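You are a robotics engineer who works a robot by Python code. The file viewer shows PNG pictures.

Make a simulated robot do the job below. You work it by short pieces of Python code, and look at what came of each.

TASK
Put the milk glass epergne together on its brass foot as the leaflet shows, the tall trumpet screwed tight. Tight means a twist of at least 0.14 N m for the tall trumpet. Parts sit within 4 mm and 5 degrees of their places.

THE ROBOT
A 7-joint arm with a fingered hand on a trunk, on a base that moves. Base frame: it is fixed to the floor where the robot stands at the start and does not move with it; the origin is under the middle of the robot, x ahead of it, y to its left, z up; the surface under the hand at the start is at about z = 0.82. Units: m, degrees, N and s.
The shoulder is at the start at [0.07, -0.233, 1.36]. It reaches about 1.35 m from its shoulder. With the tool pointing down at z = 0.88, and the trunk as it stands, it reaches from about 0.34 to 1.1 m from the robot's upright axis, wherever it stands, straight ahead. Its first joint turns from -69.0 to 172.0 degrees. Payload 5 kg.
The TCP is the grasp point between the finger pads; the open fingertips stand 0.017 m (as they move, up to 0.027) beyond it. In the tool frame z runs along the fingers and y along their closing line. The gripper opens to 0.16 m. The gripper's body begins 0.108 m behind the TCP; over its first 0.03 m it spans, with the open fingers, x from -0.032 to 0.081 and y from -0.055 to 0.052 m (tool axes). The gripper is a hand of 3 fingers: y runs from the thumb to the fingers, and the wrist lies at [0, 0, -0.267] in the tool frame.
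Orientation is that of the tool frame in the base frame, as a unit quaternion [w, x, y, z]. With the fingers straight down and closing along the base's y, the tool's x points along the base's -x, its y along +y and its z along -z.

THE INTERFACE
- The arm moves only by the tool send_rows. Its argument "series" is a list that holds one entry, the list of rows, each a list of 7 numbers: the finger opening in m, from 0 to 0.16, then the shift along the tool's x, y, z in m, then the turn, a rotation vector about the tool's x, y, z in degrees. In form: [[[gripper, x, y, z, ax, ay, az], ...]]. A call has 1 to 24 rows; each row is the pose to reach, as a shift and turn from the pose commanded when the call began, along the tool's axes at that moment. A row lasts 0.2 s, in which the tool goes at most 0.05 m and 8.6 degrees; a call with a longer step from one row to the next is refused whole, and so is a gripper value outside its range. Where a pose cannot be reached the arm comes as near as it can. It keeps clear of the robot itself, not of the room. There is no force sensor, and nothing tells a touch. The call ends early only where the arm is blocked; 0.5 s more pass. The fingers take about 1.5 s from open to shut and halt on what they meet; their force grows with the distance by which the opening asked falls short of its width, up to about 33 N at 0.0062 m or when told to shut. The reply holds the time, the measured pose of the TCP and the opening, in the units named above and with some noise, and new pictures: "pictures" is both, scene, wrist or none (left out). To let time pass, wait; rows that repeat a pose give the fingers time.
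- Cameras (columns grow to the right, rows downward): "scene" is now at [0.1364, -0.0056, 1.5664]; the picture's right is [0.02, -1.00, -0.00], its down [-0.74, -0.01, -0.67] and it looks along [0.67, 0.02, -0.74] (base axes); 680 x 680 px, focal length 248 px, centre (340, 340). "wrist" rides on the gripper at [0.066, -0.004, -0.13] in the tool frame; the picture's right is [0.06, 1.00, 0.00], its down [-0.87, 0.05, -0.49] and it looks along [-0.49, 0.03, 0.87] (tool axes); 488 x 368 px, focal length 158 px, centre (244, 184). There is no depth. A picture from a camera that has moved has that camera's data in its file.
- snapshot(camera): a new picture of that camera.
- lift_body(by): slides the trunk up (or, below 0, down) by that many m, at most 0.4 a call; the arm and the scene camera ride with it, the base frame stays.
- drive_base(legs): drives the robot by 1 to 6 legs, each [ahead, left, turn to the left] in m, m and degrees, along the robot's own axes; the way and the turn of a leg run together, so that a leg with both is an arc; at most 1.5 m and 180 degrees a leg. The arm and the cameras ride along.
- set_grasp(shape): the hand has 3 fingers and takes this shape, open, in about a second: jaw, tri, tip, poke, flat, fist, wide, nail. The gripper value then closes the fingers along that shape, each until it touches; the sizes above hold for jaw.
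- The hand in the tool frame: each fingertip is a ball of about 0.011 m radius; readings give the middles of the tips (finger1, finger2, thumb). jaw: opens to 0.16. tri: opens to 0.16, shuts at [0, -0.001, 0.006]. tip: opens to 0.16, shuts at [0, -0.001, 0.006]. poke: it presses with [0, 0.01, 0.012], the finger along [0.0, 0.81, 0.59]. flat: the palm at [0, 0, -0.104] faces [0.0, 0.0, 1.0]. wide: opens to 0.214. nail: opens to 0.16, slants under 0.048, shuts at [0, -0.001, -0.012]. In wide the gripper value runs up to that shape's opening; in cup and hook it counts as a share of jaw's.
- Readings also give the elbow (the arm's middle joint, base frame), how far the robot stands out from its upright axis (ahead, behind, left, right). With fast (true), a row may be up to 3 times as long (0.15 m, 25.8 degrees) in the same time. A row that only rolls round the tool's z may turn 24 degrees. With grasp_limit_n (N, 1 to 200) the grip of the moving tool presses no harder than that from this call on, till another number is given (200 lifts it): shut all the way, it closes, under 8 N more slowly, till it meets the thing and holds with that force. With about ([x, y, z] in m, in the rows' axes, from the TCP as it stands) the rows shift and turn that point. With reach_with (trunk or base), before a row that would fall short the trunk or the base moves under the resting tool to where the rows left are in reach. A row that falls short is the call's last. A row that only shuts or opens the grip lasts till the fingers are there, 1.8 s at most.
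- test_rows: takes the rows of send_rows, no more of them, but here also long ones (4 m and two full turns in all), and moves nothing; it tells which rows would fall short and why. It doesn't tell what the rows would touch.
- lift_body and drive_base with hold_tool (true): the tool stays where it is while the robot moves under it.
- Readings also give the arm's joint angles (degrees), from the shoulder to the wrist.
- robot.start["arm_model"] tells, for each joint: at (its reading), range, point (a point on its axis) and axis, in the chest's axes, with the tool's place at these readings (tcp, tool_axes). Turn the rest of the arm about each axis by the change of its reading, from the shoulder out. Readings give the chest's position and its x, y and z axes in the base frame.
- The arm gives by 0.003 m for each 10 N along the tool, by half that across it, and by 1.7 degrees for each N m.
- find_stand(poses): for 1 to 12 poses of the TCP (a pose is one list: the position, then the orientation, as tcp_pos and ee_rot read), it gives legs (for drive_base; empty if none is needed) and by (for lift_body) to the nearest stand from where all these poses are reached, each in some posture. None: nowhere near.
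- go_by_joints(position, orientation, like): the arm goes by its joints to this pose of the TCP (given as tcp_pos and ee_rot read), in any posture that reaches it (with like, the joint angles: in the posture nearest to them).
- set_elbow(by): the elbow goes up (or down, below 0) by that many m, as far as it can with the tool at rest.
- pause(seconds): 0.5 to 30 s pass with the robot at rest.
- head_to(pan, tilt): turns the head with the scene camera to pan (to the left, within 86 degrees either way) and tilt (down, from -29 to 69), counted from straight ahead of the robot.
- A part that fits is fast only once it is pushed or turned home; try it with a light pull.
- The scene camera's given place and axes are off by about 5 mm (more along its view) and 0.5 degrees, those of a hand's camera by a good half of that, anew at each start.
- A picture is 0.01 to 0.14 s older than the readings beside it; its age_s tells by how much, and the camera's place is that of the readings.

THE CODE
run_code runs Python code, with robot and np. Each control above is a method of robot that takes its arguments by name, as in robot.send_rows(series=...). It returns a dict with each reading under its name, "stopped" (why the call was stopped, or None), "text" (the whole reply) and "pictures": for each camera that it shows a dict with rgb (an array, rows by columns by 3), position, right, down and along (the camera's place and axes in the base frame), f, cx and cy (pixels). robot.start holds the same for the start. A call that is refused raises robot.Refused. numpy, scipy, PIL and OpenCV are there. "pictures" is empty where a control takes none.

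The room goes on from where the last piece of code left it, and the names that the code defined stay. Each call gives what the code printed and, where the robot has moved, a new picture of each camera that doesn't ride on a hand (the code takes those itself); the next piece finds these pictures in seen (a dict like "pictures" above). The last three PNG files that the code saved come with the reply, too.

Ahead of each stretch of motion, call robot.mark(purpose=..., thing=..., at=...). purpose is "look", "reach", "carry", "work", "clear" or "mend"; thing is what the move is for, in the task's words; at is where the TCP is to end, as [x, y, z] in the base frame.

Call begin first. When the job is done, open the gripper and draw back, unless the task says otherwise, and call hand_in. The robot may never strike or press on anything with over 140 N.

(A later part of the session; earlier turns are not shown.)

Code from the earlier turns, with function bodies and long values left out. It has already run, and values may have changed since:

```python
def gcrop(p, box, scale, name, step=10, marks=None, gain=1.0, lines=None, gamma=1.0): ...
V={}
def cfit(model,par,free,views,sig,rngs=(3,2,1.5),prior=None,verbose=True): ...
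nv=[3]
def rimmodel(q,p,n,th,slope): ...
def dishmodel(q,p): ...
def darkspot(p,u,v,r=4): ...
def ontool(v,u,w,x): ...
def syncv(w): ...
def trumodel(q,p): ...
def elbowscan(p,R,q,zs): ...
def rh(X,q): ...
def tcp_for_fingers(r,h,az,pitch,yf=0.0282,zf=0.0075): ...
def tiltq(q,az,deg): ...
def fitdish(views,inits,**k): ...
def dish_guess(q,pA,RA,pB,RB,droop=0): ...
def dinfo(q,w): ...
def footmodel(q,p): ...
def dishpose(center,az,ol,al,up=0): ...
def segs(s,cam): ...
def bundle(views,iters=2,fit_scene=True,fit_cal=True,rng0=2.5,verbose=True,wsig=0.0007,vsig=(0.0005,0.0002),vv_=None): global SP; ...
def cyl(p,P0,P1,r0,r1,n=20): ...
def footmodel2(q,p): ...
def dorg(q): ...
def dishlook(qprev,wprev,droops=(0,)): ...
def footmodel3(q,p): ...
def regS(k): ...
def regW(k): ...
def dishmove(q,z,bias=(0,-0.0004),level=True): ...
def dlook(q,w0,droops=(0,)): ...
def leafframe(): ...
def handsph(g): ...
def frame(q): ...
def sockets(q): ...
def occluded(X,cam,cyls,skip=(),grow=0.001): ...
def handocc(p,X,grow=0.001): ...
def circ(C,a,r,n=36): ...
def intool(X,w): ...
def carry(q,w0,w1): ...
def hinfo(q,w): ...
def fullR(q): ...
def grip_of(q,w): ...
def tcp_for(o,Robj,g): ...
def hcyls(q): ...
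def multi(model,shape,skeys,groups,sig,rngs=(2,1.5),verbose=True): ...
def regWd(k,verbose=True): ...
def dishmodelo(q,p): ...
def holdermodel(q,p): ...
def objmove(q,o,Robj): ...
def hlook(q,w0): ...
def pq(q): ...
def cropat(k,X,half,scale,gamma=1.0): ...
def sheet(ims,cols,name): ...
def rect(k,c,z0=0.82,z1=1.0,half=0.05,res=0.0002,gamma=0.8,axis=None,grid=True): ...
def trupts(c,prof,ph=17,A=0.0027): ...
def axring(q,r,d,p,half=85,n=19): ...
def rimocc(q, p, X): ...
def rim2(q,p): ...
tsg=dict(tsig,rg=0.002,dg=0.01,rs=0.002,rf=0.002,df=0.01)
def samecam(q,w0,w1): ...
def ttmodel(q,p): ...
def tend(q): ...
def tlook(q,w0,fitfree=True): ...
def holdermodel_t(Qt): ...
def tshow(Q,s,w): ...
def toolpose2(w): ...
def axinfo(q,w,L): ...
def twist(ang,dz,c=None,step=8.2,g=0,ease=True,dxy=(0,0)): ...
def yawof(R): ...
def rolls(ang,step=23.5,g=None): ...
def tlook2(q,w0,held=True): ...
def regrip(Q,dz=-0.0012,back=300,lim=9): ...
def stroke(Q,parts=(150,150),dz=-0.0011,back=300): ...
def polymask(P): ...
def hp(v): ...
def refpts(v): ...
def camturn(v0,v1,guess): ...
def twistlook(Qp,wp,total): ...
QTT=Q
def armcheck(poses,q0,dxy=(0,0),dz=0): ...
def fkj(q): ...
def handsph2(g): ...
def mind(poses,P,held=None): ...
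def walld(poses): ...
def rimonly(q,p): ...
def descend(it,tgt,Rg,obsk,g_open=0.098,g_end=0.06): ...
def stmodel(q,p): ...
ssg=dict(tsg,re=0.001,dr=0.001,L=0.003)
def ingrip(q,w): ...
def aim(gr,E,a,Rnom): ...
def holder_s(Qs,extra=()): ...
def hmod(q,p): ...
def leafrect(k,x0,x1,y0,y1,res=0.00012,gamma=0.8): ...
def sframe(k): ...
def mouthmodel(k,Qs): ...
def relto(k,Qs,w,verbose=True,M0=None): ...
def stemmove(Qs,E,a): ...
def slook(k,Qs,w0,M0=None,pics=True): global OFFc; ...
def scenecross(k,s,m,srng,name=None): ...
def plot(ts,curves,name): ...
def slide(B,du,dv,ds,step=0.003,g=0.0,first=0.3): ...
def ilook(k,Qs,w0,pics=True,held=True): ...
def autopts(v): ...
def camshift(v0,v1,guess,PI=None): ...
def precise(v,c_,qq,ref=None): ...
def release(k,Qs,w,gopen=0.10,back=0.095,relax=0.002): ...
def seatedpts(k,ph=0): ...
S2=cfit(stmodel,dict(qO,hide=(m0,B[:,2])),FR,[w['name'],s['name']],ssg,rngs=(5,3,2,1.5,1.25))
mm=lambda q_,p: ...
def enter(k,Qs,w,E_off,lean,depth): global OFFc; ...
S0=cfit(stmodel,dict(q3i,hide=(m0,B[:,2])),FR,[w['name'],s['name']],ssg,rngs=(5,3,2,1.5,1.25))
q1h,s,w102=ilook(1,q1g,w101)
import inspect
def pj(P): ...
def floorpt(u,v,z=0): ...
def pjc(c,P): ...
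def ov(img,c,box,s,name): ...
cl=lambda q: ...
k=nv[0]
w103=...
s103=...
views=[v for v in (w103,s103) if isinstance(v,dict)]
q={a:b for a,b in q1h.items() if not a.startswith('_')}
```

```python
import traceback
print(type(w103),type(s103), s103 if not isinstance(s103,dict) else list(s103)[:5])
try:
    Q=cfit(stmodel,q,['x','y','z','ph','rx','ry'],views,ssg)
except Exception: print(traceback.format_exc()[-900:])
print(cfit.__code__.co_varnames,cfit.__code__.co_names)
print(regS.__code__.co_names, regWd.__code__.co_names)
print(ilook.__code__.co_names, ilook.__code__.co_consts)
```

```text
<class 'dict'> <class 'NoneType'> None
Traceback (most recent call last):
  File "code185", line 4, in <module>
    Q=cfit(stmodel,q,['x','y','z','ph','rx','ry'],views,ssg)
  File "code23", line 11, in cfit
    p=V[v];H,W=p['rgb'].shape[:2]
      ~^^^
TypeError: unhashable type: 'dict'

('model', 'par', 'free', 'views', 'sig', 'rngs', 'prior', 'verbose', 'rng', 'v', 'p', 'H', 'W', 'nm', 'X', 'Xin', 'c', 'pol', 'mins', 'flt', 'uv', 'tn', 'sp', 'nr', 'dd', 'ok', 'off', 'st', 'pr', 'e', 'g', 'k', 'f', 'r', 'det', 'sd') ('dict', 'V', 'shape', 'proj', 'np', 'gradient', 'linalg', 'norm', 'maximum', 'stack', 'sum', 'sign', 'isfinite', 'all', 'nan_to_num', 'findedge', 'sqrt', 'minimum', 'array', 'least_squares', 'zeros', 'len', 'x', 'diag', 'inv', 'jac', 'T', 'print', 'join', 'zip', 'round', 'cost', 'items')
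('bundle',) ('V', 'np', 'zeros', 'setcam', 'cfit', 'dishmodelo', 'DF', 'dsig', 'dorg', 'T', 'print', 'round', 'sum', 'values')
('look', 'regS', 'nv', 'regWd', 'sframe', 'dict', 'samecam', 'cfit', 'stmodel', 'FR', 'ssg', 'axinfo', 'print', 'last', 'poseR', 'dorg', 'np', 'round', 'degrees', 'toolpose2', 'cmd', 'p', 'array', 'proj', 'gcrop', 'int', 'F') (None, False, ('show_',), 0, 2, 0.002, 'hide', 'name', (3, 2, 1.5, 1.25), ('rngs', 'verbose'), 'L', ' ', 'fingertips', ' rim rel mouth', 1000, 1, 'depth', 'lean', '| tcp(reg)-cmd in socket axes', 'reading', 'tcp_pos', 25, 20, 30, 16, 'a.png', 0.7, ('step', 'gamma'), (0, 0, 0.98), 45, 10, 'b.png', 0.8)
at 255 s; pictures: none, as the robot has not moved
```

```python
names=[n for n in V if str(n).endswith('103')]; print(names)
for vs in (names,[n for n in names if n.startswith('W')]):
    Q=cfit(stmodel,q,['x','y','z','ph','rx','ry'],vs,ssg,rngs=(3,2,1.5,1.25))
    m0,B=sframe(1); c=np.array([Q['x'],Q['y'],Q['z']]); d=B.T@(c-m0)
    print(vs,'rim in socket frame mm',np.round(d*1000,1),'lean deg',np.round(np.degrees(np.hypot(d[0],d[1])/(d[2]+0.014)),1))
for nm,kk,Qq in (('S2',2,S2),('S0',0,S0)):
    q_={a:b for a,b in Qq.items() if not a.startswith('_')}
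    Q2=cfit(stmodel,q_,['x','y','z','ph','rx','ry'],names if nm=='S2' else [n for n in names if n.startswith('S')],ssg,rngs=(2,1.5,1.25),verbose=False)
    m0,B=sframe(kk); c=np.array([Q2['x'],Q2['y'],Q2['z']]); print(nm,np.round(B.T@(c-m0)*1000,1))
qt={a:b for a,b in QTT.items() if not a.startswith('_')}
Q3=cfit(ttmodel,qt,['x','y','z','ph'],[n for n in names if n.startswith('S')],tsg,rngs=(2,1.5,1.25),verbose=False)
print('TT',[round(float(Q3[a]),4) for a in ('x','y','z','ph')],'before',[round(float(QTT[a]),4) for a in ('x','y','z','ph')])
```

```text
['S103', 'W103']
x=0.8351(0.0005) y=-0.2506(0.0004) z=1.0315(0.0006) ph=-66.9104(0.8116) rx=-5.9266(0.6974) ry=-30.5936(0.4554) cost 17.6
  S103/out:96 0.24/0.30 W103/in:45 0.04/0.21 W103/out:24 -0.05/0.35 W103/sa:4 0.08/0.30 W103/sb:6 0.48/0.75
['S103', 'W103'] rim in socket frame mm [  3.9  -3.  115.9] lean deg 2.2
x=0.8354(0.0017) y=-0.2501(0.0012) z=1.0309(0.0018) ph=-65.7214(0.8382) rx=-6.2102(0.7890) ry=-30.8607(0.5424) cost 8.6
  W103/in:46 0.02/0.25 W103/out:25 -0.01/0.34 W103/sa:4 0.32/0.29 W103/sb:4 0.61/0.29
['W103'] rim in socket frame mm [  4.1  -3.5 115.3] lean deg 2.4
S2 [  5.1  -0.  113.8]
S0 [  1.8   1.7 113.6]
TT [0.9387, -0.268, 1.0917, 36.5798] before [0.9304, -0.2678, 1.0993, 35.0787]
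at 255 s; pictures: none, as the robot has not moved
```

Request:
hand_in()

```text
Handed in.
```

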